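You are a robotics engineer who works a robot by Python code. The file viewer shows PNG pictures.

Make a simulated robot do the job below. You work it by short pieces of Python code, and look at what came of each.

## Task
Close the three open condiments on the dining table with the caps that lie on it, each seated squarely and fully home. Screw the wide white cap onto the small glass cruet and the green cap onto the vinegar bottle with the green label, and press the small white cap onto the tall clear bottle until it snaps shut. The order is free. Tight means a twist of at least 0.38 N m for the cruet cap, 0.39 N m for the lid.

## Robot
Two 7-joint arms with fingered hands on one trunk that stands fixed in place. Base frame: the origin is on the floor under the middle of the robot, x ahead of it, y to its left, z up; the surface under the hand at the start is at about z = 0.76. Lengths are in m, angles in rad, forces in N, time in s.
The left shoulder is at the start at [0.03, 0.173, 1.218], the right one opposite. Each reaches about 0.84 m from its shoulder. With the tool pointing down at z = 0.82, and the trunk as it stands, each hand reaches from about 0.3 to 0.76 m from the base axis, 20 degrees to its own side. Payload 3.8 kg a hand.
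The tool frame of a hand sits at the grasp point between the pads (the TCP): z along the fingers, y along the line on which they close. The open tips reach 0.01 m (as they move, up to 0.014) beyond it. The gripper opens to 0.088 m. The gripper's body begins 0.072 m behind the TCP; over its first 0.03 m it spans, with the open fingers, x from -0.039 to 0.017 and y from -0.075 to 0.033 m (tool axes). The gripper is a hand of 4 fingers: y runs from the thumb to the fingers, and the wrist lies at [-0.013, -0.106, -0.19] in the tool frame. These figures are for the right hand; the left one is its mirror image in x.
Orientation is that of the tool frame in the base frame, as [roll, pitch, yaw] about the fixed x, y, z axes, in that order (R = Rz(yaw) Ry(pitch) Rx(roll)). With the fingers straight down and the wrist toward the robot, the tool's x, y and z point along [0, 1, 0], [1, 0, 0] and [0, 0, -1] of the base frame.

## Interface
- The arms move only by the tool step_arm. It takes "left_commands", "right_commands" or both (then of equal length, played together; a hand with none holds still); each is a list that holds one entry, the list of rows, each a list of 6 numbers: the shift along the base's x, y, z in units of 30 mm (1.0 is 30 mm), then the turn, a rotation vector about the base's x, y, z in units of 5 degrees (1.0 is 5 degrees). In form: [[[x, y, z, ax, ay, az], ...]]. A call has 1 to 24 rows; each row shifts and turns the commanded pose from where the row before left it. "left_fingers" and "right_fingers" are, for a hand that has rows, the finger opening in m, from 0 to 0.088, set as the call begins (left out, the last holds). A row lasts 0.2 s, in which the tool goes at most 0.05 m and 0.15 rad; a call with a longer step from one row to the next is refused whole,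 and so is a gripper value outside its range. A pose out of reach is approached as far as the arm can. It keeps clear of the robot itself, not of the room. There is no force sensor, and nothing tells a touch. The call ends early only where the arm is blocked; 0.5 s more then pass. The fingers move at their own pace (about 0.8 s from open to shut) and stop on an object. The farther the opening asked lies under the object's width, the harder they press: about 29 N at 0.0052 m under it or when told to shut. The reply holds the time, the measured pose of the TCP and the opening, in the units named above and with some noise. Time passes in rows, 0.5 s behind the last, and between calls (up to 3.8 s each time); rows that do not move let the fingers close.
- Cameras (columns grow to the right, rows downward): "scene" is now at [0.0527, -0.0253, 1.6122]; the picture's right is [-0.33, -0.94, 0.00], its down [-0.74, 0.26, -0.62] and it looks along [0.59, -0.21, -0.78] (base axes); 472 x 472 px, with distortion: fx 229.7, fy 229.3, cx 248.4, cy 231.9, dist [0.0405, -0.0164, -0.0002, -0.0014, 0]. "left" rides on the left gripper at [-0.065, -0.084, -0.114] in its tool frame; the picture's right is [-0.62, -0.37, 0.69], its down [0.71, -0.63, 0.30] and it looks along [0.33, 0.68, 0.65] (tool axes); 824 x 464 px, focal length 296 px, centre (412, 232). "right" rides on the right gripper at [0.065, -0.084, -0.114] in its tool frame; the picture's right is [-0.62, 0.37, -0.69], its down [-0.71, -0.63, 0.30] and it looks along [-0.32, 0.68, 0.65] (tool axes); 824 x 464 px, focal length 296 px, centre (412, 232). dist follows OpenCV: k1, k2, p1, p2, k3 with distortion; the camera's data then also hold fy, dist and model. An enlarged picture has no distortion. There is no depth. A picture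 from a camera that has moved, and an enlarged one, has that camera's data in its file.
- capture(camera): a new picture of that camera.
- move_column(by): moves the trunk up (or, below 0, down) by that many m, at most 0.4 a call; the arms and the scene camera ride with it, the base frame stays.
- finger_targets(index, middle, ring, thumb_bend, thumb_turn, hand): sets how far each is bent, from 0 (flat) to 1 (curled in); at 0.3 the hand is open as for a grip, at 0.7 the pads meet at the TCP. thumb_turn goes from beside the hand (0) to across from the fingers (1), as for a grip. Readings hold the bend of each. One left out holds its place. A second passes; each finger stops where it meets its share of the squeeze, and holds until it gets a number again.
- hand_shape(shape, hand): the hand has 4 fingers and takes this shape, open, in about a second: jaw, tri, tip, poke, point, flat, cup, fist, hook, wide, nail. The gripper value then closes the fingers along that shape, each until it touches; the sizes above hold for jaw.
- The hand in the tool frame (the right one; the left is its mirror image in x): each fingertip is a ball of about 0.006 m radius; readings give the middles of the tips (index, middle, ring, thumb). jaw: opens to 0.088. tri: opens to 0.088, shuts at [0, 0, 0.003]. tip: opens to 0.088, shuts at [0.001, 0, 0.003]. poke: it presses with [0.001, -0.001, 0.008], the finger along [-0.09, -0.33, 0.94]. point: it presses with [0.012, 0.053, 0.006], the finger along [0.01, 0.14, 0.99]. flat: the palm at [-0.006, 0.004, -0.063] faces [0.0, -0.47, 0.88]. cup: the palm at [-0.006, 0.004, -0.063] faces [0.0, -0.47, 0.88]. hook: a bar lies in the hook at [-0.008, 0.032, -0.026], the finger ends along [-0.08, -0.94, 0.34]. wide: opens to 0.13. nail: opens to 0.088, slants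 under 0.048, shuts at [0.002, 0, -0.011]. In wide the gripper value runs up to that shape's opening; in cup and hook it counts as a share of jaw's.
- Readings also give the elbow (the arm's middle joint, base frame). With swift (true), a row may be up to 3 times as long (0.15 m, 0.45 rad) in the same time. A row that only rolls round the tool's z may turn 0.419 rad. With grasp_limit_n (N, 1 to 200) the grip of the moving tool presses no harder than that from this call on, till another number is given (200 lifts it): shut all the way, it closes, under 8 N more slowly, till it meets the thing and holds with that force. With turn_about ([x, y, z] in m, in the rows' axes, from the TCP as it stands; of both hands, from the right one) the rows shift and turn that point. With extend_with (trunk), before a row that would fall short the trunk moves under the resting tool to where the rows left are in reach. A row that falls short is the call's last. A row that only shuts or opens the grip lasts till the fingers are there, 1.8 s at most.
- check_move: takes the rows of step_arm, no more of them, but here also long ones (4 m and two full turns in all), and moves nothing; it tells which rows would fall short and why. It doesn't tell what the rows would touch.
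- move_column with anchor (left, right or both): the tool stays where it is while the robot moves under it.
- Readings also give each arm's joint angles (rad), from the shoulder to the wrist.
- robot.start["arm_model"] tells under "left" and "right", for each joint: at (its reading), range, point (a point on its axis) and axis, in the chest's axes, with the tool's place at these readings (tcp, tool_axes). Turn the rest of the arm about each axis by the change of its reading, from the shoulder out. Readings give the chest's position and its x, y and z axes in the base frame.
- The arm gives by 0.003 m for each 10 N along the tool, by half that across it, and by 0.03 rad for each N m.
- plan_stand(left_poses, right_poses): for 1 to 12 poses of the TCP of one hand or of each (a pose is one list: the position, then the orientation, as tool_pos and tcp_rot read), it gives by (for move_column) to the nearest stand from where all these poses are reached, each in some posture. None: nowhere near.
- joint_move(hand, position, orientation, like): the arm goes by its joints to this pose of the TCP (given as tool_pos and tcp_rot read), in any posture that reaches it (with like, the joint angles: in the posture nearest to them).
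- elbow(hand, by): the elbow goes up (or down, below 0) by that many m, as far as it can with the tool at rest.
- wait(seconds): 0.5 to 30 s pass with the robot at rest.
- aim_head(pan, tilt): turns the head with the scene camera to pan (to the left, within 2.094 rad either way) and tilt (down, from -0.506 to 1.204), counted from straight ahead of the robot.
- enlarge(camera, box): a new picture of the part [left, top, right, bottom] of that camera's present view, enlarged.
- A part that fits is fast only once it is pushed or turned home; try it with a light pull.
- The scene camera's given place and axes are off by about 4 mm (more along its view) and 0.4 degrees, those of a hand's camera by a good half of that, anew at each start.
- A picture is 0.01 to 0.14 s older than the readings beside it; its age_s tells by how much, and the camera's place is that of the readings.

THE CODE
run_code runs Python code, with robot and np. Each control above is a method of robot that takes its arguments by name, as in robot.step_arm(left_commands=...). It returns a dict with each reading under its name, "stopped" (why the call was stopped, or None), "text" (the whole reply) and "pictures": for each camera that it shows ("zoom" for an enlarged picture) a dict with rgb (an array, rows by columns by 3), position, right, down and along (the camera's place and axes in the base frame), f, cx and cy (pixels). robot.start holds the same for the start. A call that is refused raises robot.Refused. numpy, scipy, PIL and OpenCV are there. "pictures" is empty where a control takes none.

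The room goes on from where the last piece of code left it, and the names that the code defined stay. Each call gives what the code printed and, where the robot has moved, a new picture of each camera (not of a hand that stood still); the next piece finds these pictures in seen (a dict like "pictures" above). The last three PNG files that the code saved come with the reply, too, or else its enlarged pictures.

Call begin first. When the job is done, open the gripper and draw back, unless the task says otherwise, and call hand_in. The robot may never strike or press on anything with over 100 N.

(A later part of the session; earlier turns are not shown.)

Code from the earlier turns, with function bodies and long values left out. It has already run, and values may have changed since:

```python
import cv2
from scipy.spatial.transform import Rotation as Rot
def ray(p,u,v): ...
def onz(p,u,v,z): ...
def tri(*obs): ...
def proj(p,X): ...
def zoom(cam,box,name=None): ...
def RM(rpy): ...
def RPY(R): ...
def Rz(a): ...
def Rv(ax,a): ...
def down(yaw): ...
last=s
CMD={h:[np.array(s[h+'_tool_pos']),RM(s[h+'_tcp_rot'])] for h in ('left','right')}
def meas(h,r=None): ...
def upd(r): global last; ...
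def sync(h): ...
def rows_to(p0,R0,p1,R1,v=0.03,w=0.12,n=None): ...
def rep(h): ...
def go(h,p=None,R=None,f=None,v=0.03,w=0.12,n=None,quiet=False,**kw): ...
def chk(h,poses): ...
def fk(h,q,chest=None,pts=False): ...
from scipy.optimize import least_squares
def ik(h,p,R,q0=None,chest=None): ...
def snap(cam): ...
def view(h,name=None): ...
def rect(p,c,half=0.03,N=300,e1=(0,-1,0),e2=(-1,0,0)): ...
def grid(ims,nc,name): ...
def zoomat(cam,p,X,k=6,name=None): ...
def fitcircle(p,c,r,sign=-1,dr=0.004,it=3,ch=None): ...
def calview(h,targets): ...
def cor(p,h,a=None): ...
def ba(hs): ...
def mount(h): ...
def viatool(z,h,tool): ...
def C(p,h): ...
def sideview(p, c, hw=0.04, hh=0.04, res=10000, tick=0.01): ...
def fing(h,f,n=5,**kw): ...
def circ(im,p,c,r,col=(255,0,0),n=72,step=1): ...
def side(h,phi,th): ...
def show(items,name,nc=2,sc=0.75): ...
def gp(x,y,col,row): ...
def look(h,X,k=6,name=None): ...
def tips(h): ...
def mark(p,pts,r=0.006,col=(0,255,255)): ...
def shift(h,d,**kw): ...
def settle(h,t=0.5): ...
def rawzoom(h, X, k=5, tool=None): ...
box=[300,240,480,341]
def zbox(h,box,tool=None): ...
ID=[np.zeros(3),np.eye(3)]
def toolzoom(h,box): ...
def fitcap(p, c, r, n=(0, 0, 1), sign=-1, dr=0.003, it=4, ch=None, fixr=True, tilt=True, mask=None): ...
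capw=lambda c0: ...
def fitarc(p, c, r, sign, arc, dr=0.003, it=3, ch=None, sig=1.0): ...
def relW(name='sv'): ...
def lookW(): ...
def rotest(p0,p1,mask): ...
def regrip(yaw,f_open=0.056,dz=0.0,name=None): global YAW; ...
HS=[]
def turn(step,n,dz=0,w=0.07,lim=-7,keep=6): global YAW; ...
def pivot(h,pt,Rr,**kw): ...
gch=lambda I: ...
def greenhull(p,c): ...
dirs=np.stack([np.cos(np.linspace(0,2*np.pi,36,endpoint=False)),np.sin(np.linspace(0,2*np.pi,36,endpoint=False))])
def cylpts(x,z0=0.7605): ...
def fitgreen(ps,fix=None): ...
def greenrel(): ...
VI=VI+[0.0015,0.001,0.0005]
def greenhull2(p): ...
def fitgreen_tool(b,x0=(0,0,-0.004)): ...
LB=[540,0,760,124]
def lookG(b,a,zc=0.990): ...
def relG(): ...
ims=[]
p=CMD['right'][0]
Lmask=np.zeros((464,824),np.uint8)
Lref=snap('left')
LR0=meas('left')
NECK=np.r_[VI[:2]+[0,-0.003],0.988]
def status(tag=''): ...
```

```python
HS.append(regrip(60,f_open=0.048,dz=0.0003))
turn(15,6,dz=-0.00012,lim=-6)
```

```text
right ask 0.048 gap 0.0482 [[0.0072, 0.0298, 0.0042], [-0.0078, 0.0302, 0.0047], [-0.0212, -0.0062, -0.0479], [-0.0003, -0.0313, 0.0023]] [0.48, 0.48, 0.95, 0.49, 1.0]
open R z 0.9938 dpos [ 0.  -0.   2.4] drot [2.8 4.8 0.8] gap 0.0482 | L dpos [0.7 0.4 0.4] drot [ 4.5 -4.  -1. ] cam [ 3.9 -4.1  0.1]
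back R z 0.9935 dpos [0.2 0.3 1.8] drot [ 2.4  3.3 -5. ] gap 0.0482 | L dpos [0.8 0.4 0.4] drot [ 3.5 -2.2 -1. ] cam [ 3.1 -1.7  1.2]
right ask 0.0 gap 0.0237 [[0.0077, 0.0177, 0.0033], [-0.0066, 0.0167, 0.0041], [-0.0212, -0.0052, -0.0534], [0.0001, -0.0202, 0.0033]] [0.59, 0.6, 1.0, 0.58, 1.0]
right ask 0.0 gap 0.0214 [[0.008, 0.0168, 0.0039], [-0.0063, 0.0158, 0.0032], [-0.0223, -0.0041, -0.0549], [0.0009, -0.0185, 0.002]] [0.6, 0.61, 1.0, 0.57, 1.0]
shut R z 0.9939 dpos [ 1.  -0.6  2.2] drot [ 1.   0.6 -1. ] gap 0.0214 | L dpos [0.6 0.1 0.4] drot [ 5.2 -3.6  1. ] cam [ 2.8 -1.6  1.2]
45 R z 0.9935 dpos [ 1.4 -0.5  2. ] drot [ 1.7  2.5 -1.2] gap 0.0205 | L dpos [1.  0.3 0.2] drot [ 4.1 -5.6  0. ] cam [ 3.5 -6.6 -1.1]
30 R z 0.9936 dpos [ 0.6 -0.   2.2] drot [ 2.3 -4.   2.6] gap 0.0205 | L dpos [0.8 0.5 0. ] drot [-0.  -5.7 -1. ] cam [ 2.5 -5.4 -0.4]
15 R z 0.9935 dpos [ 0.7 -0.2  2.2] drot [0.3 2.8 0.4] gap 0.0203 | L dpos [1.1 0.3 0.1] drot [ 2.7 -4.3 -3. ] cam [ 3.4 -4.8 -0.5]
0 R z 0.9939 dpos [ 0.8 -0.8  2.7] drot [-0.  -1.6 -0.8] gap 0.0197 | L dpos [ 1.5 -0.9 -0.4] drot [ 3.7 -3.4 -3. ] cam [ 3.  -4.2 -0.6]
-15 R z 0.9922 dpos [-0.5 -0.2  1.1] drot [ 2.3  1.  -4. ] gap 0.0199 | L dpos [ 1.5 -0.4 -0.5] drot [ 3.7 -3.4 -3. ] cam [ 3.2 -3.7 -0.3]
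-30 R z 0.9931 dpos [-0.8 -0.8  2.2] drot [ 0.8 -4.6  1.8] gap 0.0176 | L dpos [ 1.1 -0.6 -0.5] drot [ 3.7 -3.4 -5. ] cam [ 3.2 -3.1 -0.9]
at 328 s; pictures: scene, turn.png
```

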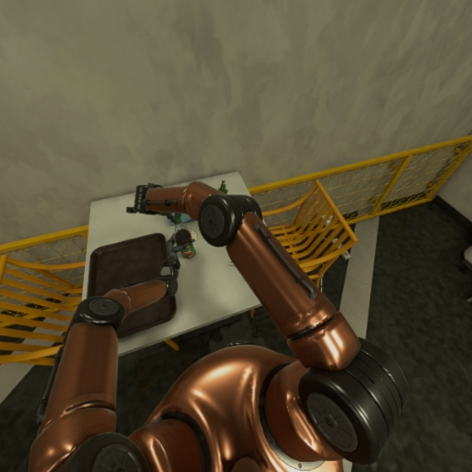

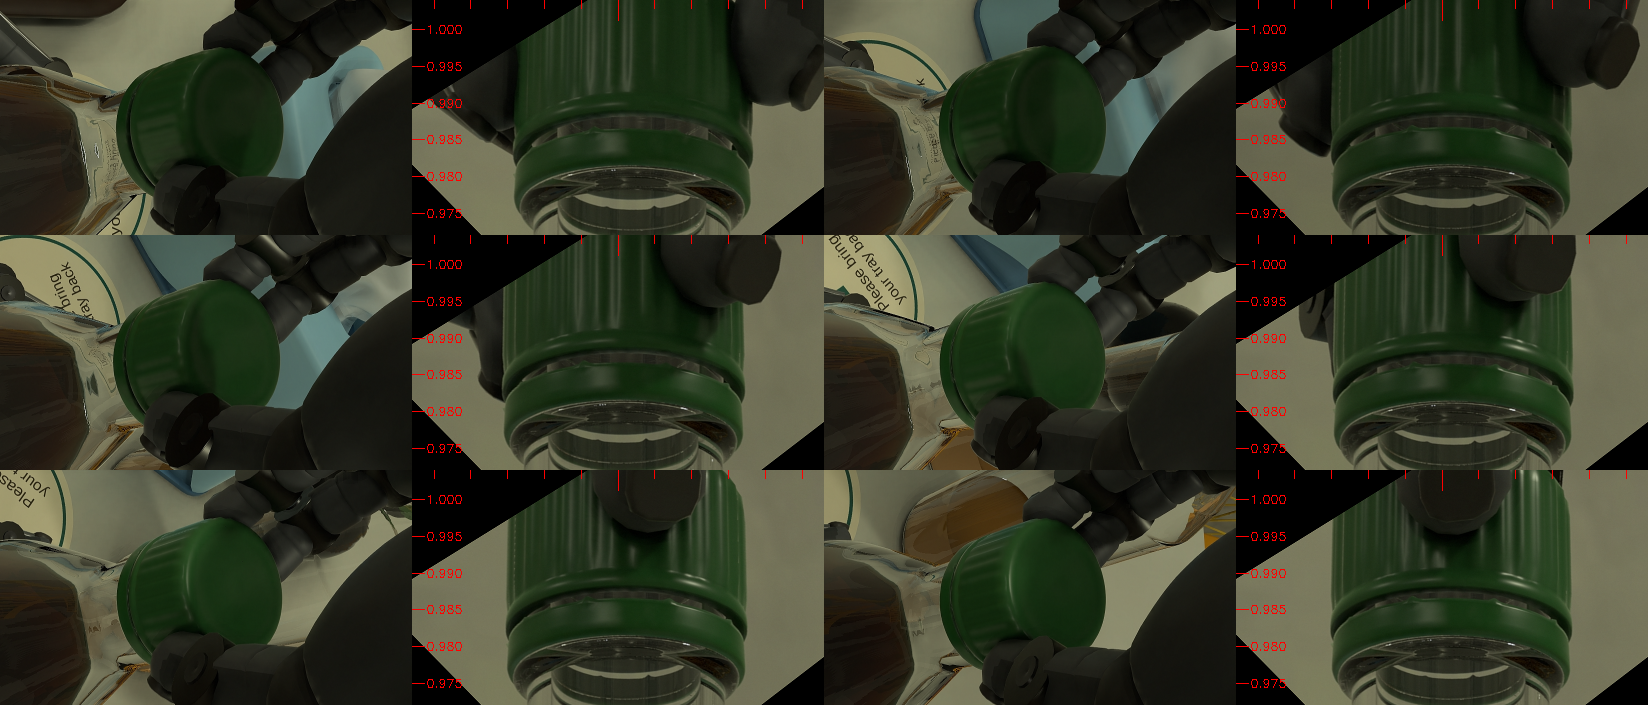

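```python
fing('right',0.048,4);status('open')
YAW=60;go('right',CMD['right'][0]+[0,0,-0.0008],down(YAW),w=0.14,quiet=True);upd(robot.wait(seconds=0.5));status('back')
Lref=snap('left');LR0=meas('left')
fing('right',0.0,6,grasp_limit_n=8);fing('right',0.0,3,grasp_limit_n=200);status('shut')
turn(6,15,dz=-0.00003,lim=-12,w=0.05)
```

```text
right ask 0.048 gap 0.048 [[0.0076, 0.0307, 0.0035], [-0.0073, 0.03, 0.0035], [-0.0207, -0.006, -0.0469], [0.0005, -0.03, 0.0022]] [0.48, 0.48, 0.95, 0.48, 1.0]
open R z 0.9921 dpos [ 0.2 -0.9  1.2] drot [ 2.3 -2.  -1.2] gap 0.048 | L dpos [ 1.6 -1.   0.1] drot [ 2.7 -4.3 -3. ] cam [ 2.2 -2.1  1.2]
back R z 0.9923 dpos [ 2.5 -0.3  2.2] drot [ 3. -4. -5.] gap 0.048 | L dpos [ 1.4 -1.1  0.2] drot [ 3.3 -2.4 -3. ] cam [ 3.  -3.8  0. ]
right ask 0.0 gap 0.0249 [[0.0059, 0.0178, 0.0025], [-0.0067, 0.0173, 0.0023], [-0.0215, -0.0055, -0.054], [0.0002, -0.02, 0.0021]] [0.59, 0.6, 1.0, 0.58, 1.0]
right ask 0.0 gap 0.0196 [[0.0059, 0.0178, 0.0025], [-0.0073, 0.017, 0.0032], [-0.021, -0.005, -0.0545], [-0.0003, -0.0176, 0.0031]] [0.59, 0.61, 1.0, 0.6, 1.0]
shut R z 0.9921 dpos [ 3.  -0.3  2. ] drot [ 3.7 -6.8 -5. ] gap 0.0196 | L dpos [0.4 2.  0.3] drot [ 0.9 -0.6  3. ] cam [ 0.8 -0.2 -0.1]
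54 R z 0.9922 dpos [2.2 0.3 2.1] drot [ 5.3 -3.9  2.7] gap 0.0188 | L dpos [0.5 2.  0.3] drot [ 1.9 -1.3 -0. ] cam [-0.3  0.3 -0.7]
48 R z 0.9942 dpos [-0.5 -0.9  4.1] drot [ 0.8 -7.5  3.5] gap 0.0184 | L dpos [-1.2 -0.8  0.2] drot [ 0.8 -3.2 -2. ] cam [ 0.3 -1.9 -4.9]
42 R z 0.9941 dpos [-0.7 -1.   4. ] drot [ 0.9 -4.   9.2] gap 0.0183 | L dpos [-1.2 -0.9  0.2] drot [-0.9 -3.4 -3. ] cam [-0.4 -1.7 -7.2]
36 R z 0.9935 dpos [ 1.5 -4.   3.5] drot [-1.3 -1.7  4.9] gap 0.0171 | L dpos [-2.   2.5  0.4] drot [-0.1 -5.  -4. ] cam [ 0.2 -2.3 -7.5]
30 R z 0.9939 dpos [ 0.3 -1.2  3.9] drot [-2.5 -5.6  5.6] gap 0.0155 | L dpos [-1.4  6.1 -0.2] drot [-2.1 -3.4  0. ] cam [-0.2 -4.9  1. ]
24 R z 0.9922 dpos [ 2.  -2.1  2.2] drot [-2.1 -0.3 -4.7] gap 0.0149 | L dpos [-1.2  4.4  0.2] drot [-2.7 -1.9  4. ] cam [-0.2 -3.7  3.4]
18 R z 0.9925 dpos [ 1.6 -2.   2.6] drot [-2.1 -0.1 -4. ] gap 0.012 | L dpos [-1.1  5.   1. ] drot [-2.5 -2.7  2. ] cam [-1.5 -1.5  1.6]
12 R z 0.9927 dpos [ 1.2 -3.2  2.8] drot [-3.5  1.9 -9.2] gap 0.0055 | L dpos [0.3 3.2 2.1] drot [-3.2 -6.7  6. ] cam [ -2.2 -10.8   2.9]
6 R z 0.9932 dpos [ 2.3 -2.   3.3] drot [-7.6 -4.4 -4.5] gap 0.0001 | L dpos [-1.6  4.6  2. ] drot [-3.6 -8.8  8. ] cam [ -2.9 -10.5   3.7]
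0 R z 0.9942 dpos [ 2.3 -2.7  4.4] drot [-4.  -2.6 -6.8] gap 0.0001 | L dpos [-1.5  4.9  1.9] drot [ -2.1 -11.7   7. ] cam [-4.3 -6.8  6.1]
-6 R z 0.9937 dpos [ 2.  -1.8  3.9] drot [-6.   0.1 -4.1] gap 0.0001 | L dpos [-1.1  4.6  1.9] drot [  0.3 -12.2   7. ] cam [  0.2 -12.5   3.8]
-12 R z 0.9946 dpos [ 1.2 -2.1  4.8] drot [-3.7 -2.9 -7.4] gap 0.0001 | L dpos [-1.1  4.4  1.9] drot [  0.3 -12.2   5. ] cam [  0.2 -13.    3.4]
-18 R z 0.9943 dpos [ 0.9 -3.   4.5] drot [-1.8 -2.2 -5.6] gap 0.0001 | L dpos [-1.1  4.3  1.8] drot [  0.3 -12.2   5. ] cam [  0.5 -13.2   3.1]
-24 R z 0.9944 dpos [ 1.4 -2.8  4.7] drot [-4.8  3.9 -3.9] gap 0.0001 | L dpos [-0.5  3.4  2.2] drot [  0.3 -12.2   5. ] cam [  0.2 -11.6   3.3]
-30 R z 0.9945 dpos [ 1.3 -2.7  4.8] drot [-4.4 -1.6 -6.2] gap 0.0001 | L dpos [-0.3  3.4  2.2] drot [ -0.6 -11.1   5. ] cam [-1.6 -8.2  3.4]
at 352 s; pictures: scene, right, turn.png
```

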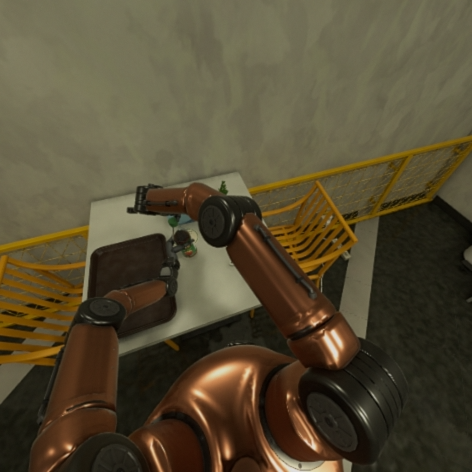

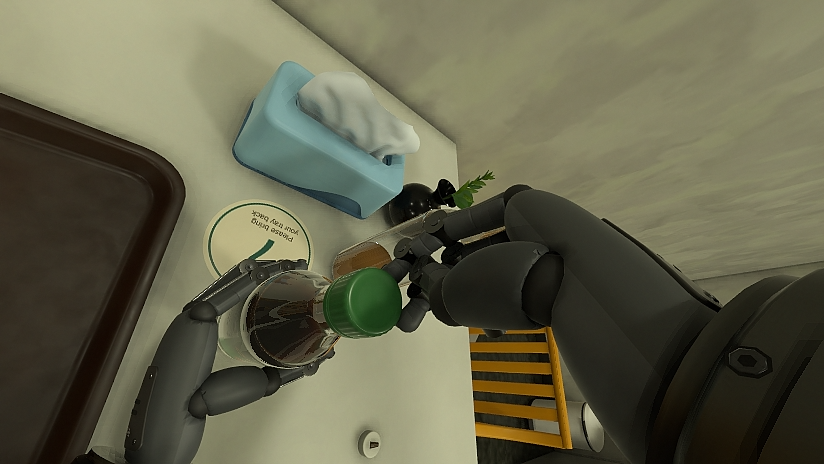

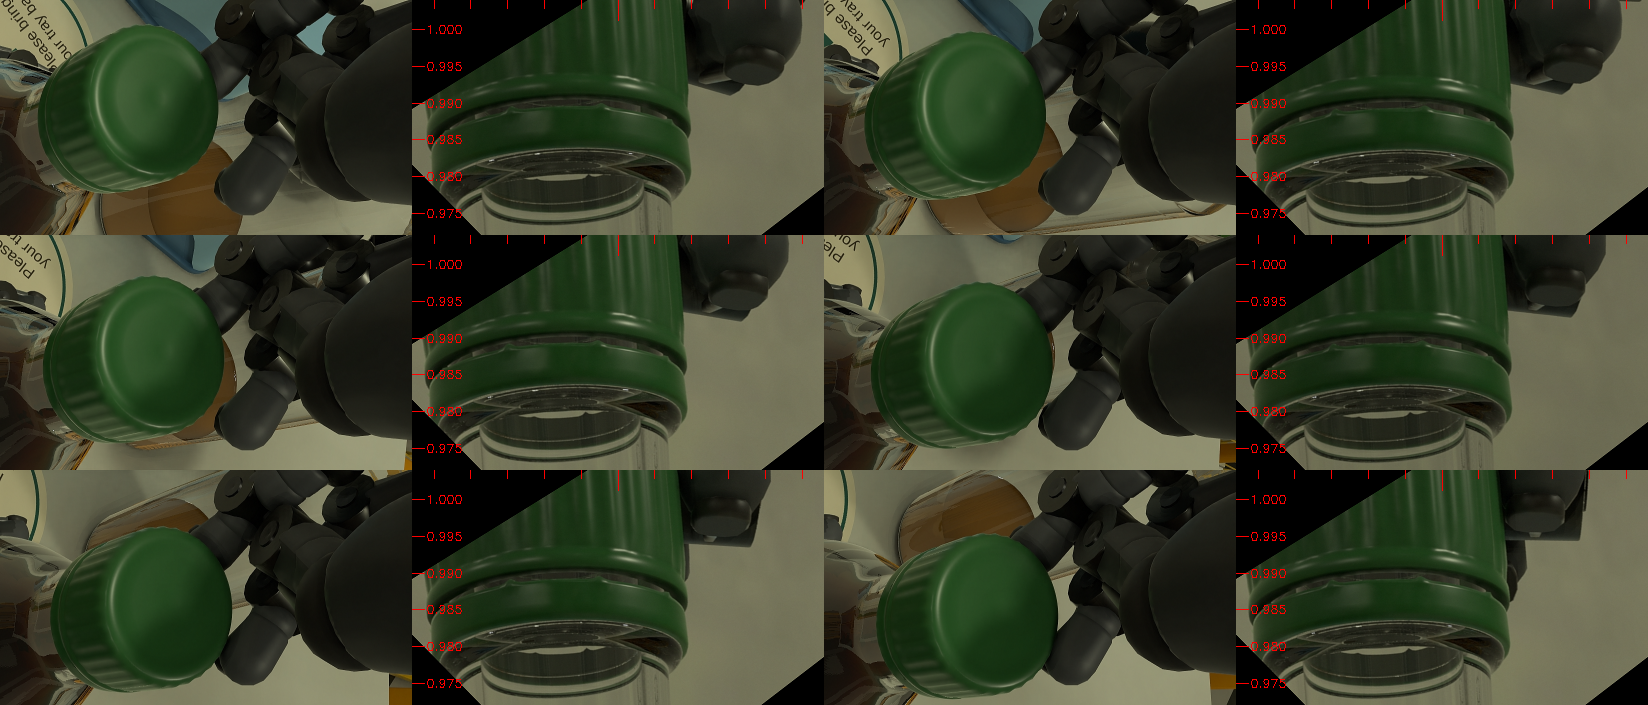

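```python
xt=CMD['right'][1][:,0]
shift('right',-xt*0.014,v=0.003,quiet=True)
shift('right',[0,0,0.045],v=0.01,quiet=True)
fing('right',0.048,4)
YAW=45;go('right',np.r_[VI[:2],1.04],down(YAW),w=0.12,quiet=True);settle('right');rep('left');print(last['left_fingertips'])
a=snap('left');grid([Lref['rgb'],a['rgb']],1,'g')
```

```text
right ask 0.048 gap 0.0468 [[0.0078, 0.0306, 0.004], [-0.0078, 0.0295, 0.0028], [-0.0215, -0.0063, -0.0468], [0.0005, -0.0296, 0.0015]] [0.48, 0.48, 0.95, 0.5, 1.0]
right pos [0.6666 0.0358 1.0439] err mm [2.4 1.7 3.9] rot err mrad [-2.4 -1.8 -3.2] gap 0.0468 q [0.119, 1.297, 0.82, 0.96, -1.065, 0.745, -0.161]
left pos [0.6698 0.0189 0.869 ] err mm [-0.4  1.1 -1. ] rot err mrad [ 1.6  2.3 -2. ] gap 0.0626 q [0.414, 1.805, 0.414, 0.974, -0.981, -0.915, 1.286]
[[-0.0048, 0.0328, 0.0042], [0.0094, 0.0276, 0.0043], [0.0234, 0.0308, 0.0008], [0.0002, -0.0362, 0.0037]]
at 361 s; pictures: scene, right, g.png
```

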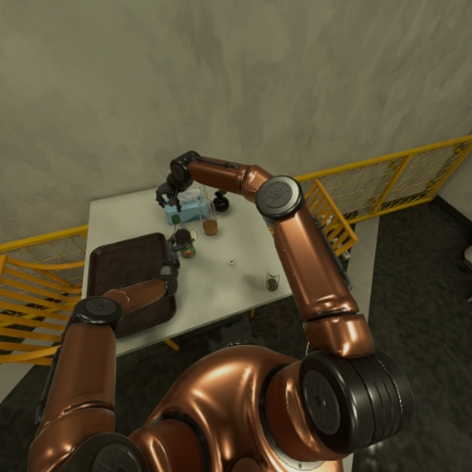

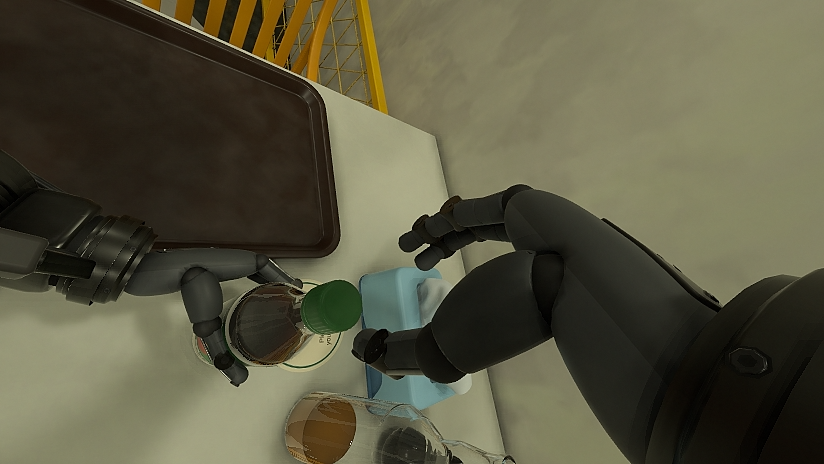

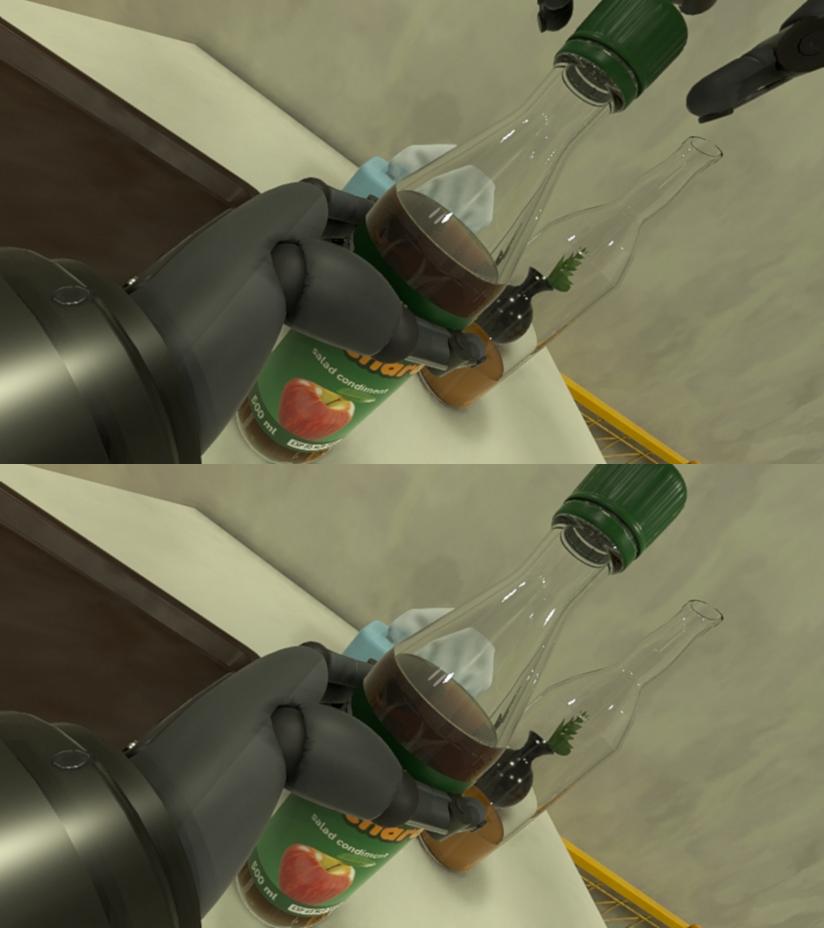

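```python
def capintool(z=None,zfix=None):
    z=z or zoom('right',box);bt=C(viatool(z,'right',ID),'right')
    I=cv2.GaussianBlur(bt['rgb'],(0,0),1).astype(float);m=((I[...,1]>1.28*I[...,0])&(I[...,1]>1.25*I[...,2])).astype(np.uint8)
    m=cv2.morphologyEx(m,cv2.MORPH_CLOSE,np.ones((7,7)));m=cv2.morphologyEx(m,cv2.MORPH_OPEN,np.ones((13,13)));n,lab,st,cen=cv2.connectedComponentsWithStats(m)
    i=1+np.argmax(st[1:,4]);ys,xs=np.nonzero(lab==i);h=((np.c_[xs,ys]+0.5)@dirs).max(0)+0.5
    ang=np.degrees(np.arctan2(dirs[1],dirs[0]));ok=~((ang>35)&(ang<160))
    model=lambda x:cylpts(np.array([0,0,0.0228,0.0155]),0.0)*[1,1,-1]+[x[0],x[1],x[2]+0.0228]
    z0=-0.005 if zfix is None else zfix
    o=least_squares(lambda x:np.r_[((proj(bt,model(x))@dirs).max(0)-h)[ok],(x[2]-z0)*(1e3 if zfix is None else 1e5)],[0,0,z0],x_scale=1e-3,loss='soft_l1');return o.x,np.median(abs(o.fun))
YAW=45
go('right',[0.6615,0.0325,1.0],down(YAW),v=0.01);settle('right')
c,e=capintool();print(c,e)
c,e=capintool(zfix=meas('right')[0][2]-0.9968);print(c,e)
go('right',np.r_[(CMD['right'][0]+CMD['right'][1]@(c*[1,1,0]-[-0.001,-0.0005,0]))[:2],0.9905],v=0.004);settle('right')
print(capintool(),capintool(zfix=meas('right')[0][2]-0.9968))
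b=zoom('right',box);a=zbox('left',LB,meas('left'));lookG(b,a)
```

```text
right pos [0.6628 0.0356 1.0004] err mm [1.3 3.1 0.4] rot err mrad [-2.4 -1.8 -3.2] gap 0.0468 q [0.136, 1.346, 0.775, 0.983, -1.086, 0.665, -0.148]
right pos [0.6631 0.0354 1.0007] err mm [1.6 2.9 0.7] rot err mrad [-2.4 -1.8 -3.2] gap 0.0468 q [0.136, 1.346, 0.775, 0.981, -1.084, 0.665, -0.15]
[ 0.0006 -0.0018  0.0039] 0.4890870060636132
[ 0.0007 -0.0018  0.0039] 0.4212233020570295
right pos [0.6601 0.0341 0.9926] err mm [0.7 1.4 2.1] rot err mrad [-2.5 -0.3 -1.2] gap 0.0468 q [0.141, 1.351, 0.763, 0.997, -1.091, 0.646, -0.141]
right pos [0.6604 0.034  0.9929] err mm [1.  1.3 2.4] rot err mrad [ 1.1  0.3 -4.2] gap 0.0468 q [0.141, 1.351, 0.764, 0.995, -1.091, 0.646, -0.141]
(array([-0.0005,  0.    , -0.004 ]), np.float64(0.6302126963946648)) (array([-0.0006,  0.0001, -0.0039]), np.float64(0.5879899061644664))
at 364 s; pictures: scene, right, g.png
```

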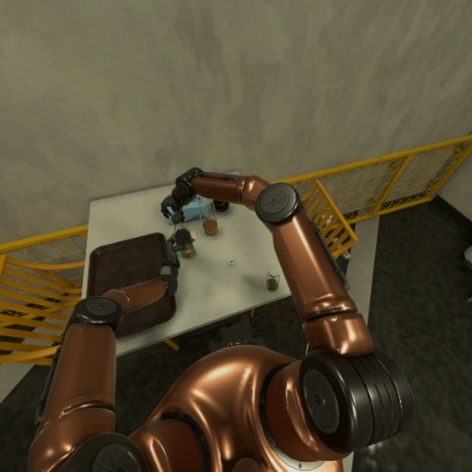

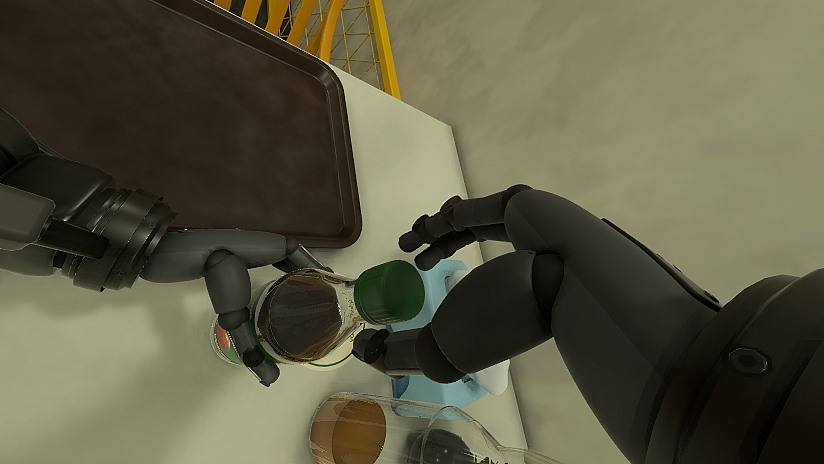

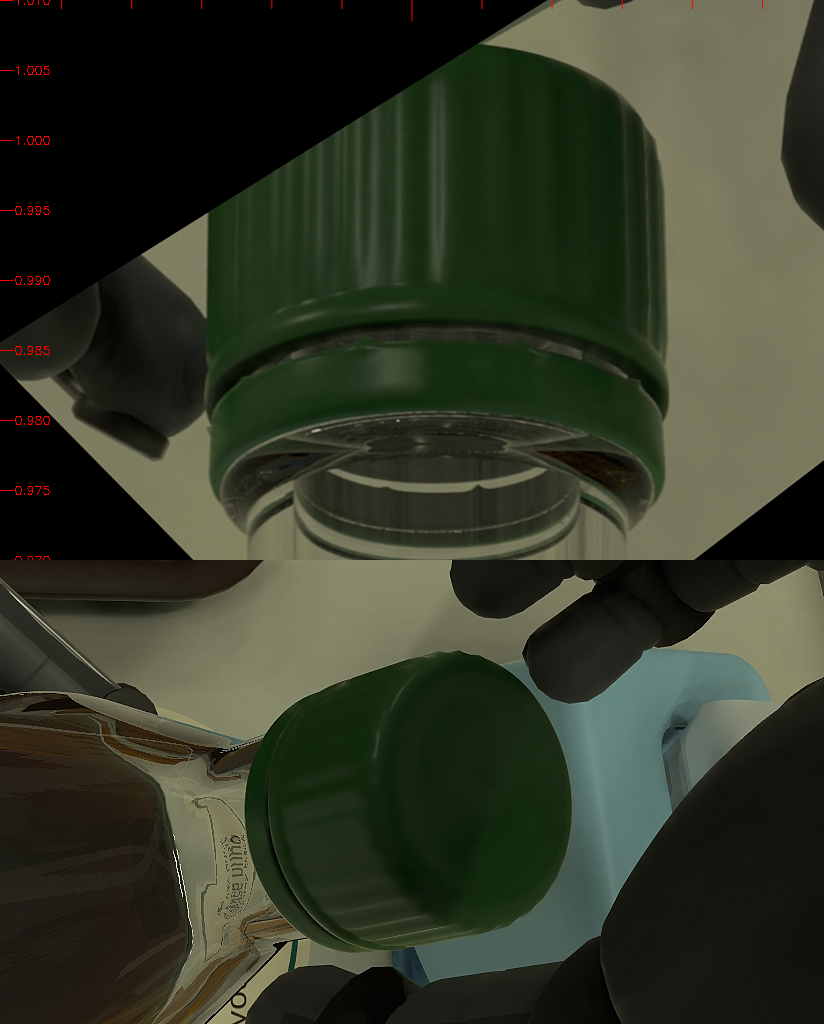

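```python
Lref=snap('left');LR0=meas('left')
fing('right',0.027,5,grasp_limit_n=200);fing('right',0.0185,6);status('shut');print(capintool(zfix=-0.004))
def twist(step,n,lim=-16,maxoff=0.0035,keep=6):
    global YAW
    ims=[]
    for i in range(n):
        YAW-=step;r=go('right',None,down(YAW),w=0.03,quiet=True);t=status(YAW)
        b=zoom('right',box);c,e=capintool(b,zfix=-0.004);print('     cap in tool',np.round(c[:2]*1e3,1),round(e,1),np.round(np.array(last['right_fingertips'])[[0,1,3],:2]*1e3,1).tolist())
        a=zbox('left',LB);sv=sideview(a,NECK,0.028,0.016,7360,0.005)
        ims+=[cv2.resize(b['rgb'],(412,235),interpolation=cv2.INTER_AREA),cv2.resize(sv,(412,235))]
        if r.get('stopped') or t<lim or np.linalg.norm(c[:2])>maxoff: break
    ims=ims[-2*keep:];grid(ims,4 if len(ims)>6 else 2,'turn')
twist(3,8,keep=8)
```

```text
right ask 0.027 gap 0.027 [[0.008, 0.0188, 0.0025], [-0.0085, 0.0186, 0.0038], [-0.0211, -0.0049, -0.0523], [-0.0003, -0.0211, 0.0015]] [0.58, 0.58, 0.99, 0.57, 1.0]
right ask 0.0185 gap 0.0217 [[0.0076, 0.0168, 0.0028], [-0.0075, 0.0182, 0.0032], [-0.0215, -0.004, -0.0544], [-0.0002, -0.0187, 0.0011]] [0.6, 0.6, 1.0, 0.58, 1.0]
shut R z 0.9936 dpos [2.6 1.9 3.1] drot [ 1.8 -0.4 -4.2] gap 0.0217 | L dpos [-0.1 -0.1 -0.2] drot [-0.3 -1.  -0. ] cam [ 1.5 -2.7 -0.9]
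(array([-0.0005, -0.    , -0.004 ]), np.float64(0.7667182166824489))
42 R z 0.9936 dpos [2.6 1.4 3.1] drot [-0.4 -2.5  3.2] gap 0.022 | L dpos [ 0.1 -0.3  0. ] drot [-0.3 -1.  -0. ] cam [ 1.5 -2.7 -2.3]
     cap in tool [-0.7  0.1] 0.8 [[7.6, 16.8], [-8.2, 17.4], [-0.4, -18.4]]
39 R z 0.9936 dpos [2.4 1.5 3.1] drot [ 1.6 -2.   0.5] gap 0.022 | L dpos [ 0.1 -0.4  0.1] drot [-0.3 -1.  -2. ] cam [ 1.3 -2.3 -2.4]
     cap in tool [-1.   0.4] 0.9 [[7.6, 16.8], [-8.2, 17.4], [-1.3, -18.3]]
36 R z 0.9944 dpos [ 0.8 -0.   3.9] drot [-2.3  1.5  3.9] gap 0.0221 | L dpos [0.5 0.1 0.3] drot [ 0.2 -2.  -1.8] cam [ 1.7 -2.6 -4.9]
     cap in tool [-1.4  0.2] 0.7 [[7.6, 16.8], [-8.2, 17.4], [-2.2, -18.9]]
33 R z 0.9926 dpos [1.1 1.6 2.1] drot [-1.3 -1.6  8.2] gap 0.022 | L dpos [0.6 0.2 0.3] drot [ 0.2 -2.  -3.8] cam [ 1.2 -2.3 -6.5]
     cap in tool [-1.8 -0.1] 0.5 [[8.4, 16.8], [-8.2, 17.4], [-3.1, -18.6]]
30 R z 0.9927 dpos [1.5 1.1 2.2] drot [ 1.2 -0.   8.6] gap 0.022 | L dpos [0.7 0.  0.3] drot [-1.  -0.6 -8. ] cam [ 0.9 -1.4 -7.3]
     cap in tool [-1.9 -0.1] 0.4 [[8.4, 16.8], [-8.2, 17.4], [-3.1, -18.6]]
27 R z 0.9929 dpos [0.6 1.1 2.4] drot [ 4.3 -1.8  4. ] gap 0.0216 | L dpos [ 1.2 -0.4  1. ] drot [-0.1 -1.4 -8. ] cam [  1.8  -4.1 -10.7]
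     cap in tool [-3.2 -0.3] 0.4 [[7.3, 15.0], [-8.2, 17.4], [1.4, -18.1]]
24 R z 0.9924 dpos [1.1 1.8 1.9] drot [ 1.5 -3.3  5.3] gap 0.0221 | L dpos [ 1.3 -0.9  1.1] drot [ 1.2 -2.4 -3.8] cam [ 2.1 -3.3 -7.9]
     cap in tool [-5.9 -0.5] 1.3 [[5.8, 13.7], [-8.2, 17.4], [5.8, -16.1]]
at 373 s; pictures: scene, right, turn.png
```

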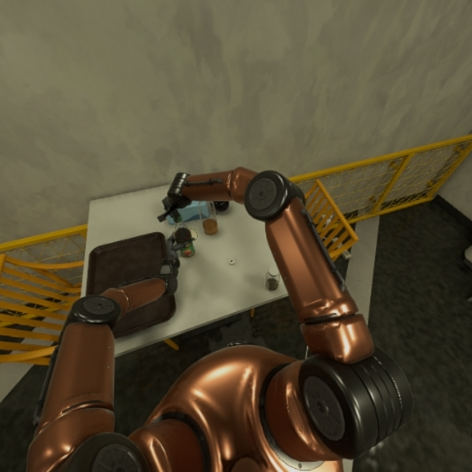

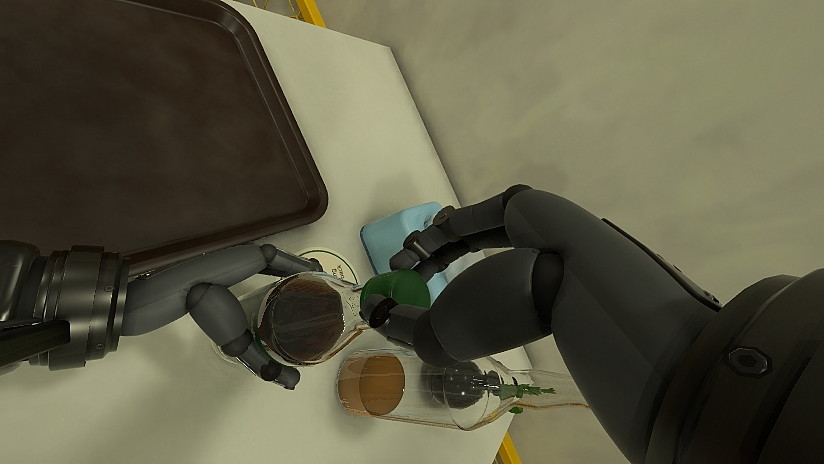

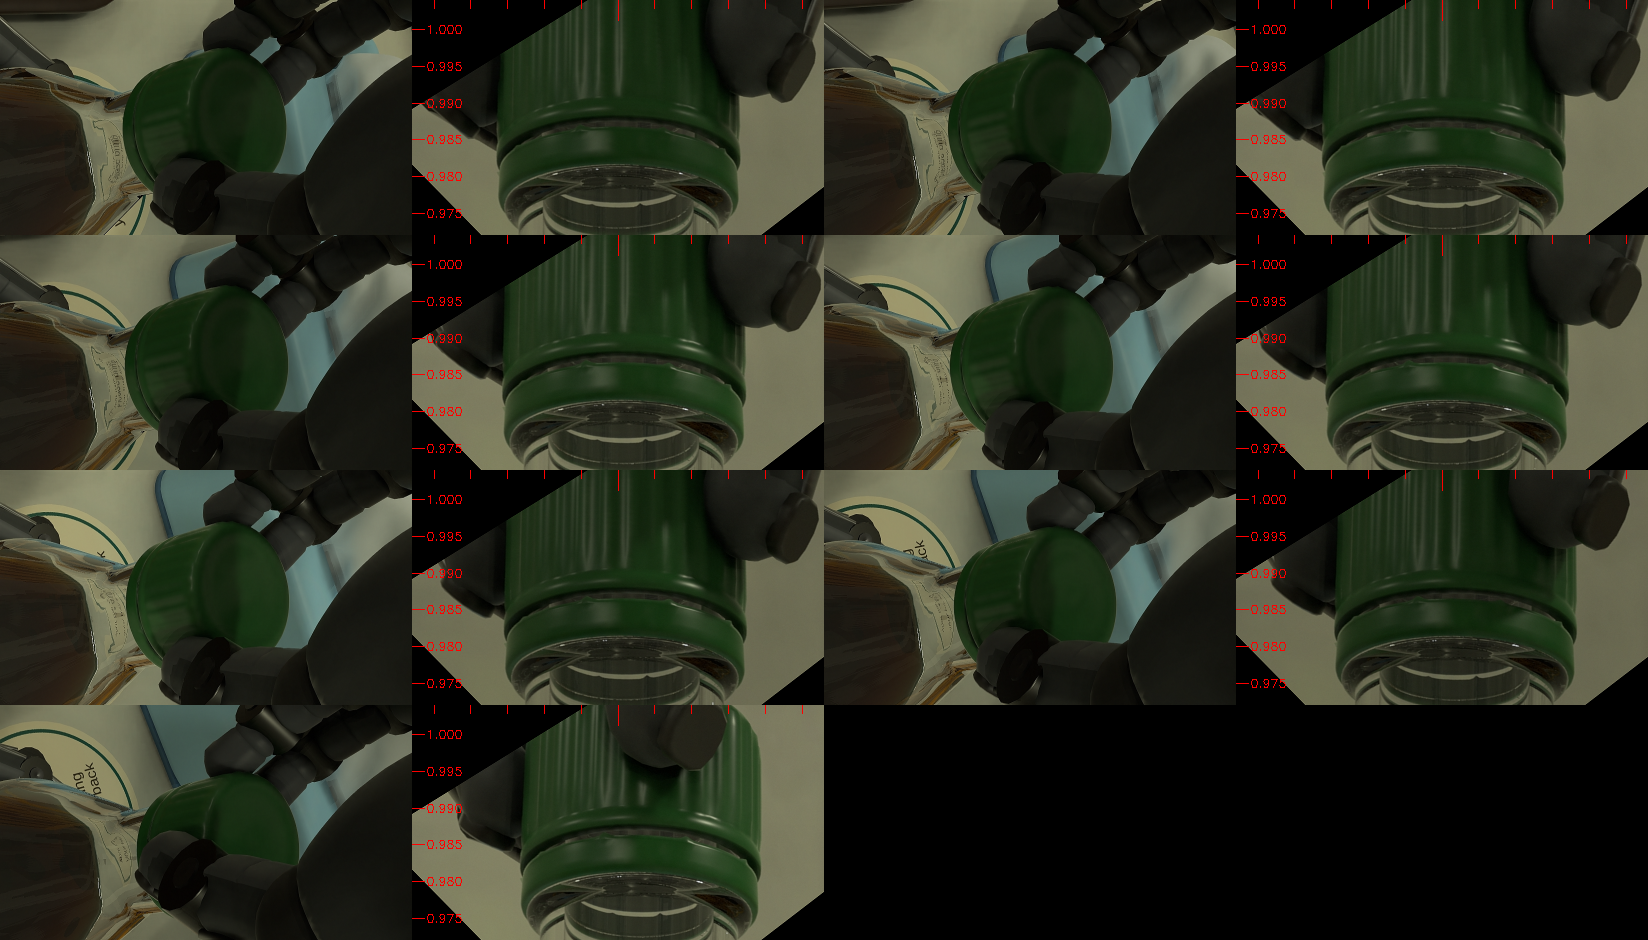

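```python
def recentre(yaw,off=(0.0,0.0),z=0.9905,f=0.048):
    global YAW
    fing('right',f,5);status('open')
    YAW=yaw;go('right',np.r_[CMD['right'][0][:2],z],down(YAW),w=0.1,quiet=True);upd(robot.wait(seconds=0.5))
    for i in range(3):
        c,e=capintool(zfix=meas('right')[0][2]-0.9968);print('cap',c,e)
        d=c[:2]-off
        if np.linalg.norm(d)<0.0007 or i==2: break
        shift('right',CMD['right'][1]@np.r_[d,0]*0.8,n=2,quiet=True);upd(robot.wait(seconds=0.5))
recentre(48,(0.001,0.0))
Lref=snap('left');LR0=meas('left');status('ref')
fing('right',0.027,5);fing('right',0.012,6);status('shut');print(capintool(zfix=-0.004))
twist(2.5,10,keep=8,maxoff=0.003)
```

```text
right ask 0.048 gap 0.0481 [[0.0084, 0.0295, 0.0033], [-0.0084, 0.0297, 0.0024], [-0.0212, -0.0049, -0.0469], [-0.0002, -0.0307, 0.0021]] [0.48, 0.48, 0.95, 0.49, 1.0]
open R z 0.9939 dpos [1.7 0.1 3.4] drot [ 1.2 -0.1  2.3] gap 0.0481 | L dpos [ 1.9  1.6 -0.2] drot [-0.5 -3.8 -1.8] cam [ 1.5 -2.1  0.1]
cap [-0.0002  0.0013 -0.0025] 0.9004539772591613
cap [ 0.0004  0.001  -0.0025] 1.6145397043468392
cap [ 0.0014 -0.0007 -0.0048] 0.6209605985043822
ref R z 0.9920 dpos [1.5 0.  1.5] drot [-0.5  1.8 -3.6] gap 0.0481 | L dpos [0. 0. 0.] drot [0. 0. 0.] cam [ 0.  -1.4 -0.8]
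right ask 0.027 gap 0.0252 [[0.0073, 0.0184, 0.0039], [-0.0082, 0.0191, 0.0023], [-0.0217, -0.0049, -0.0474], [-0.0006, -0.0207, 0.0032]] [0.57, 0.58, 0.96, 0.58, 1.0]
right ask 0.012 gap 0.0206 [[0.0074, 0.0178, 0.0027], [-0.0088, 0.017, 0.0031], [-0.0209, -0.0038, -0.0541], [-0.0005, -0.0176, 0.0016]] [0.59, 0.61, 1.0, 0.59, 1.0]
shut R z 0.9915 dpos [ 1.1 -0.7  1. ] drot [ 1.1  0.3 -2.6] gap 0.0206 | L dpos [0.4 0.  0.1] drot [-0.9  1.1  0. ] cam [-0.8  1.  -0.7]
(array([ 0.0002,  0.0019, -0.004 ]), np.float64(2.418553485786944))
45.5 R z 0.9917 dpos [ 1.2 -0.5  1.2] drot [ 0.3 -0.3  3.1] gap 0.0202 | L dpos [0.5 0.  0.1] drot [-1.8  2.9 -2. ] cam [-6.9  8.7  0.6]
     cap in tool [-0.2  1.7] 2.4 [[7.4, 17.8], [-8.8, 17.0], [-1.6, -18.6]]
43.0 R z 0.9919 dpos [ 1.6 -0.7  1.4] drot [2.5 3.2 5.7] gap 0.0198 | L dpos [ 0.4 -0.3  0. ] drot [-1.9  5.  -2. ] cam [ 0.1 -1.1 -3.5]
     cap in tool [-0.6  1.6] 2.5 [[7.4, 17.8], [-8.8, 17.0], [-1.8, -18.1]]
40.5 R z 0.9923 dpos [ 0.7 -0.7  1.8] drot [-0.4 -1.1  4.3] gap 0.0198 | L dpos [-0.1 -0.8 -0.2] drot [-0.4  6.2 -4.2] cam [-0.3  1.9 -5.1]
     cap in tool [-1.5  1.3] 2.1 [[6.3, 17.4], [-8.8, 17.0], [-2.4, -17.9]]
38.0 R z 0.9928 dpos [ 2.3 -0.1  2.3] drot [0.6 2.5 9. ] gap 0.0197 | L dpos [ 0.  -0.3 -0.1] drot [-1.4  5.1 -6. ] cam [-1.7  2.9 -6.7]
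     cap in tool [-1.5  1. ] 1.6 [[6.3, 17.0], [-8.8, 17.0], [-2.4, -17.9]]
35.5 R z 0.9936 dpos [1.3 1.2 3.1] drot [-0.1 -3.3 11.6] gap 0.0195 | L dpos [-0.6 -0.2  1.3] drot [-3.2  4.5 -6. ] cam [-2.   2.8 -7.3]
     cap in tool [-1.7  0.8] 1.4 [[6.3, 17.0], [-8.8, 17.0], [-4.1, -18.0]]
33.0 R z 0.9935 dpos [1.3 1.6 3. ] drot [ 2.8 -2.5  8.2] gap 0.0192 | L dpos [-0.6 -0.3  1.4] drot [-3.2  4.4 -8. ] cam [ -1.5   2.3 -10.4]
     cap in tool [-1.7  0.7] 1.3 [[6.3, 17.0], [-9.1, 17.0], [-4.1, -18.0]]
30.5 R z 0.9929 dpos [1.4 1.3 2.4] drot [-1.   3.6 10.9] gap 0.0192 | L dpos [-0.8 -0.2  1.4] drot [ -3.2   4.5 -11. ] cam [ -1.3   1.1 -11.3]
     cap in tool [-1.5  0.5] 1.4 [[6.3, 17.0], [-9.5, 16.8], [-2.4, -18.7]]
28.0 R z 0.9940 dpos [1.6 0.8 3.5] drot [-2.2  4.  11.5] gap 0.0191 | L dpos [-0.8 -0.7  1.4] drot [ -2.2   2.7 -11. ] cam [  0.3  -0.3 -12.7]
     cap in tool [-0.3  0.1] 1.4 [[6.3, 17.6], [-7.8, 17.3], [-1.1, -17.8]]
25.5 R z 0.9926 dpos [ 2.1 -0.1  2.1] drot [-0.7 -5.4 11.2] gap 0.019 | L dpos [-0.7  0.1  1.3] drot [-2.2  4.9 -9. ] cam [ -1.7   3.2 -10.3]
     cap in tool [ 2.2 -0.2] 1.1 [[6.3, 17.6], [-8.7, 14.8], [0.0, -18.6]]
23.0 R z 0.9938 dpos [ 2.9 -0.1  3.3] drot [ 3.7 -3.4 12.8] gap 0.0185 | L dpos [-2.3 -1.6  1.6] drot [ -3.9   2.4 -10. ] cam [ -3.5   2.8 -10.9]
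     cap in tool [ 3.2 -0.3] 1.2 [[7.4, 18.0], [-8.7, 14.8], [0.0, -18.6]]
at 393 s; pictures: scene, right, turn.png
```

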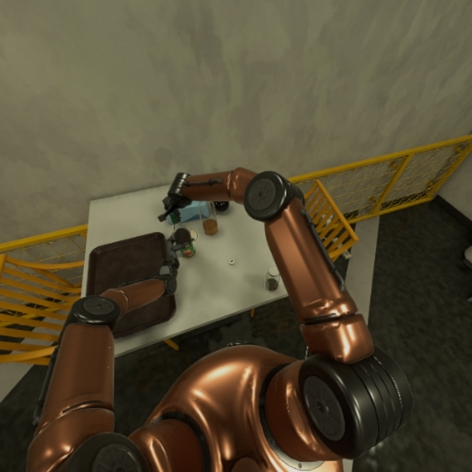

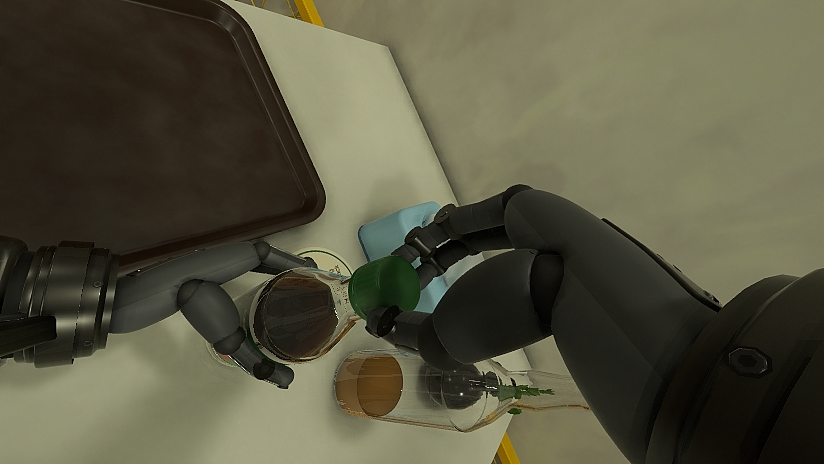

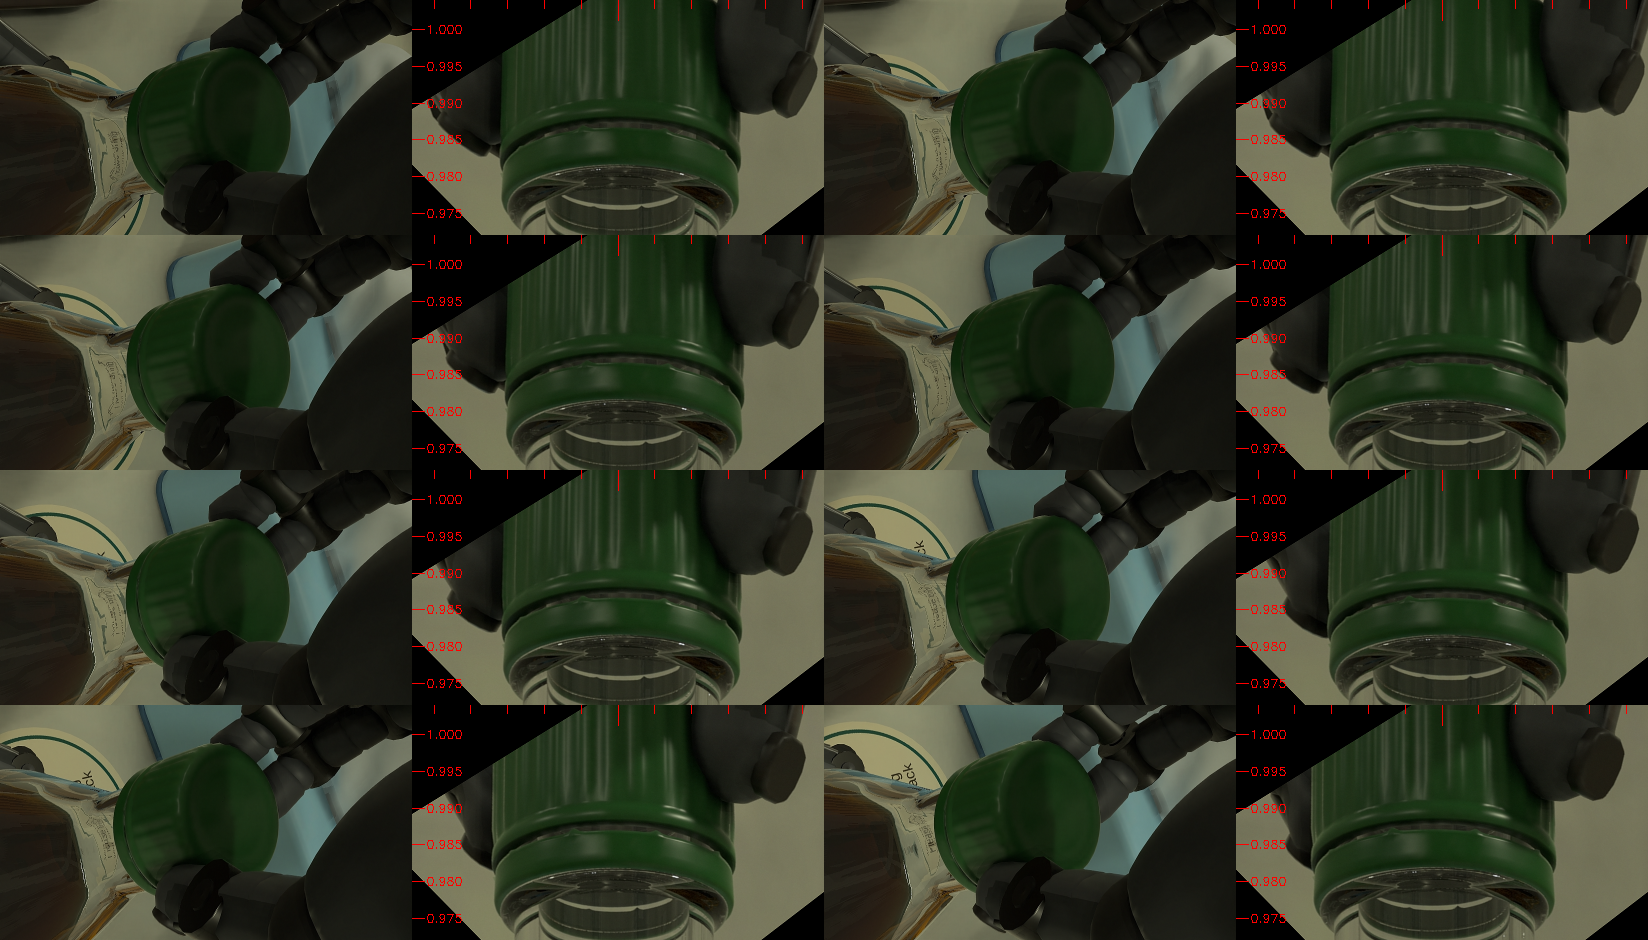

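```python
recentre(48,(0.003,0.0),z=0.9915)
Lref=snap('left');LR0=meas('left');status('ref')
fing('right',0.03,5)
r=upd(robot.finger_targets(index=0.68,middle=0.56,thumb_bend=0.68,hand='right'));print(r['right_fingertips'],r['right_bend'],r['right_finger_gap'])
upd(robot.wait(seconds=1));print(last['right_fingertips'],last['right_bend'],last['right_finger_gap'])
status('shut');print(capintool(zfix=-0.004))
b=zoom('right',box);a=zbox('left',LB,meas('left'));lookG(b,a)
```

```text
right ask 0.048 gap 0.0476 [[0.0083, 0.0303, 0.0026], [-0.0082, 0.03, 0.003], [-0.0218, -0.0066, -0.0466], [-0.0001, -0.0313, 0.0019]] [0.48, 0.49, 0.95, 0.49, 1.0]
open R z 0.9942 dpos [2.4 0.4 3.7] drot [ 3.4 -0.3  1.8] gap 0.0476 | L dpos [-2.1 -0.7  0.5] drot [-0.4  1.1  1.8] cam [-1.  -1.2 -1.2]
cap [ 0.0005  0.0003 -0.0016] 1.5301648416629519
cap [ 0.003  -0.0007 -0.0033] 0.5461254041013035
cap [ 0.0032  0.001  -0.0034] 0.5876424276644912
ref R z 0.9934 dpos [1.5 0.1 1.9] drot [-3.3  1.7 -1.6] gap 0.0476 | L dpos [0. 0. 0.] drot [0. 0. 0.] cam [-0.6  1.7  0.9]
right ask 0.03 gap 0.0305 [[0.0067, 0.0218, 0.0025], [-0.0069, 0.0219, 0.0042], [-0.0213, -0.0062, -0.0458], [-0.0004, -0.022, 0.0025]] [0.56, 0.56, 0.95, 0.56, 1.0]
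[[0.0068, 0.0283, 0.0055], [-0.0085, 0.0242, 0.004], [-0.0213, -0.0062, -0.0458], [-0.0005, -0.0109, 0.0044]] [0.48, 0.53, 0.95, 0.73, 1.0] 0.0227
[[0.0074, 0.0271, 0.0063], [-0.009, 0.0241, 0.0034], [-0.0213, -0.0062, -0.0458], [-0.0005, -0.0109, 0.0044]] [0.48, 0.54, 0.95, 0.73, 1.0] 0.023
shut R z 0.9963 dpos [0.3 0.  4.8] drot [-3.3  1.7 -1.6] gap 0.023 | L dpos [2.8 1.6 1. ] drot [-6.9  5.1 -1. ] cam [-5.5  0.   1.7]
(array([ 0.0044,  0.0073, -0.004 ]), np.float64(1.0728482485973814))
at 404 s; pictures: scene, right, g.png
```

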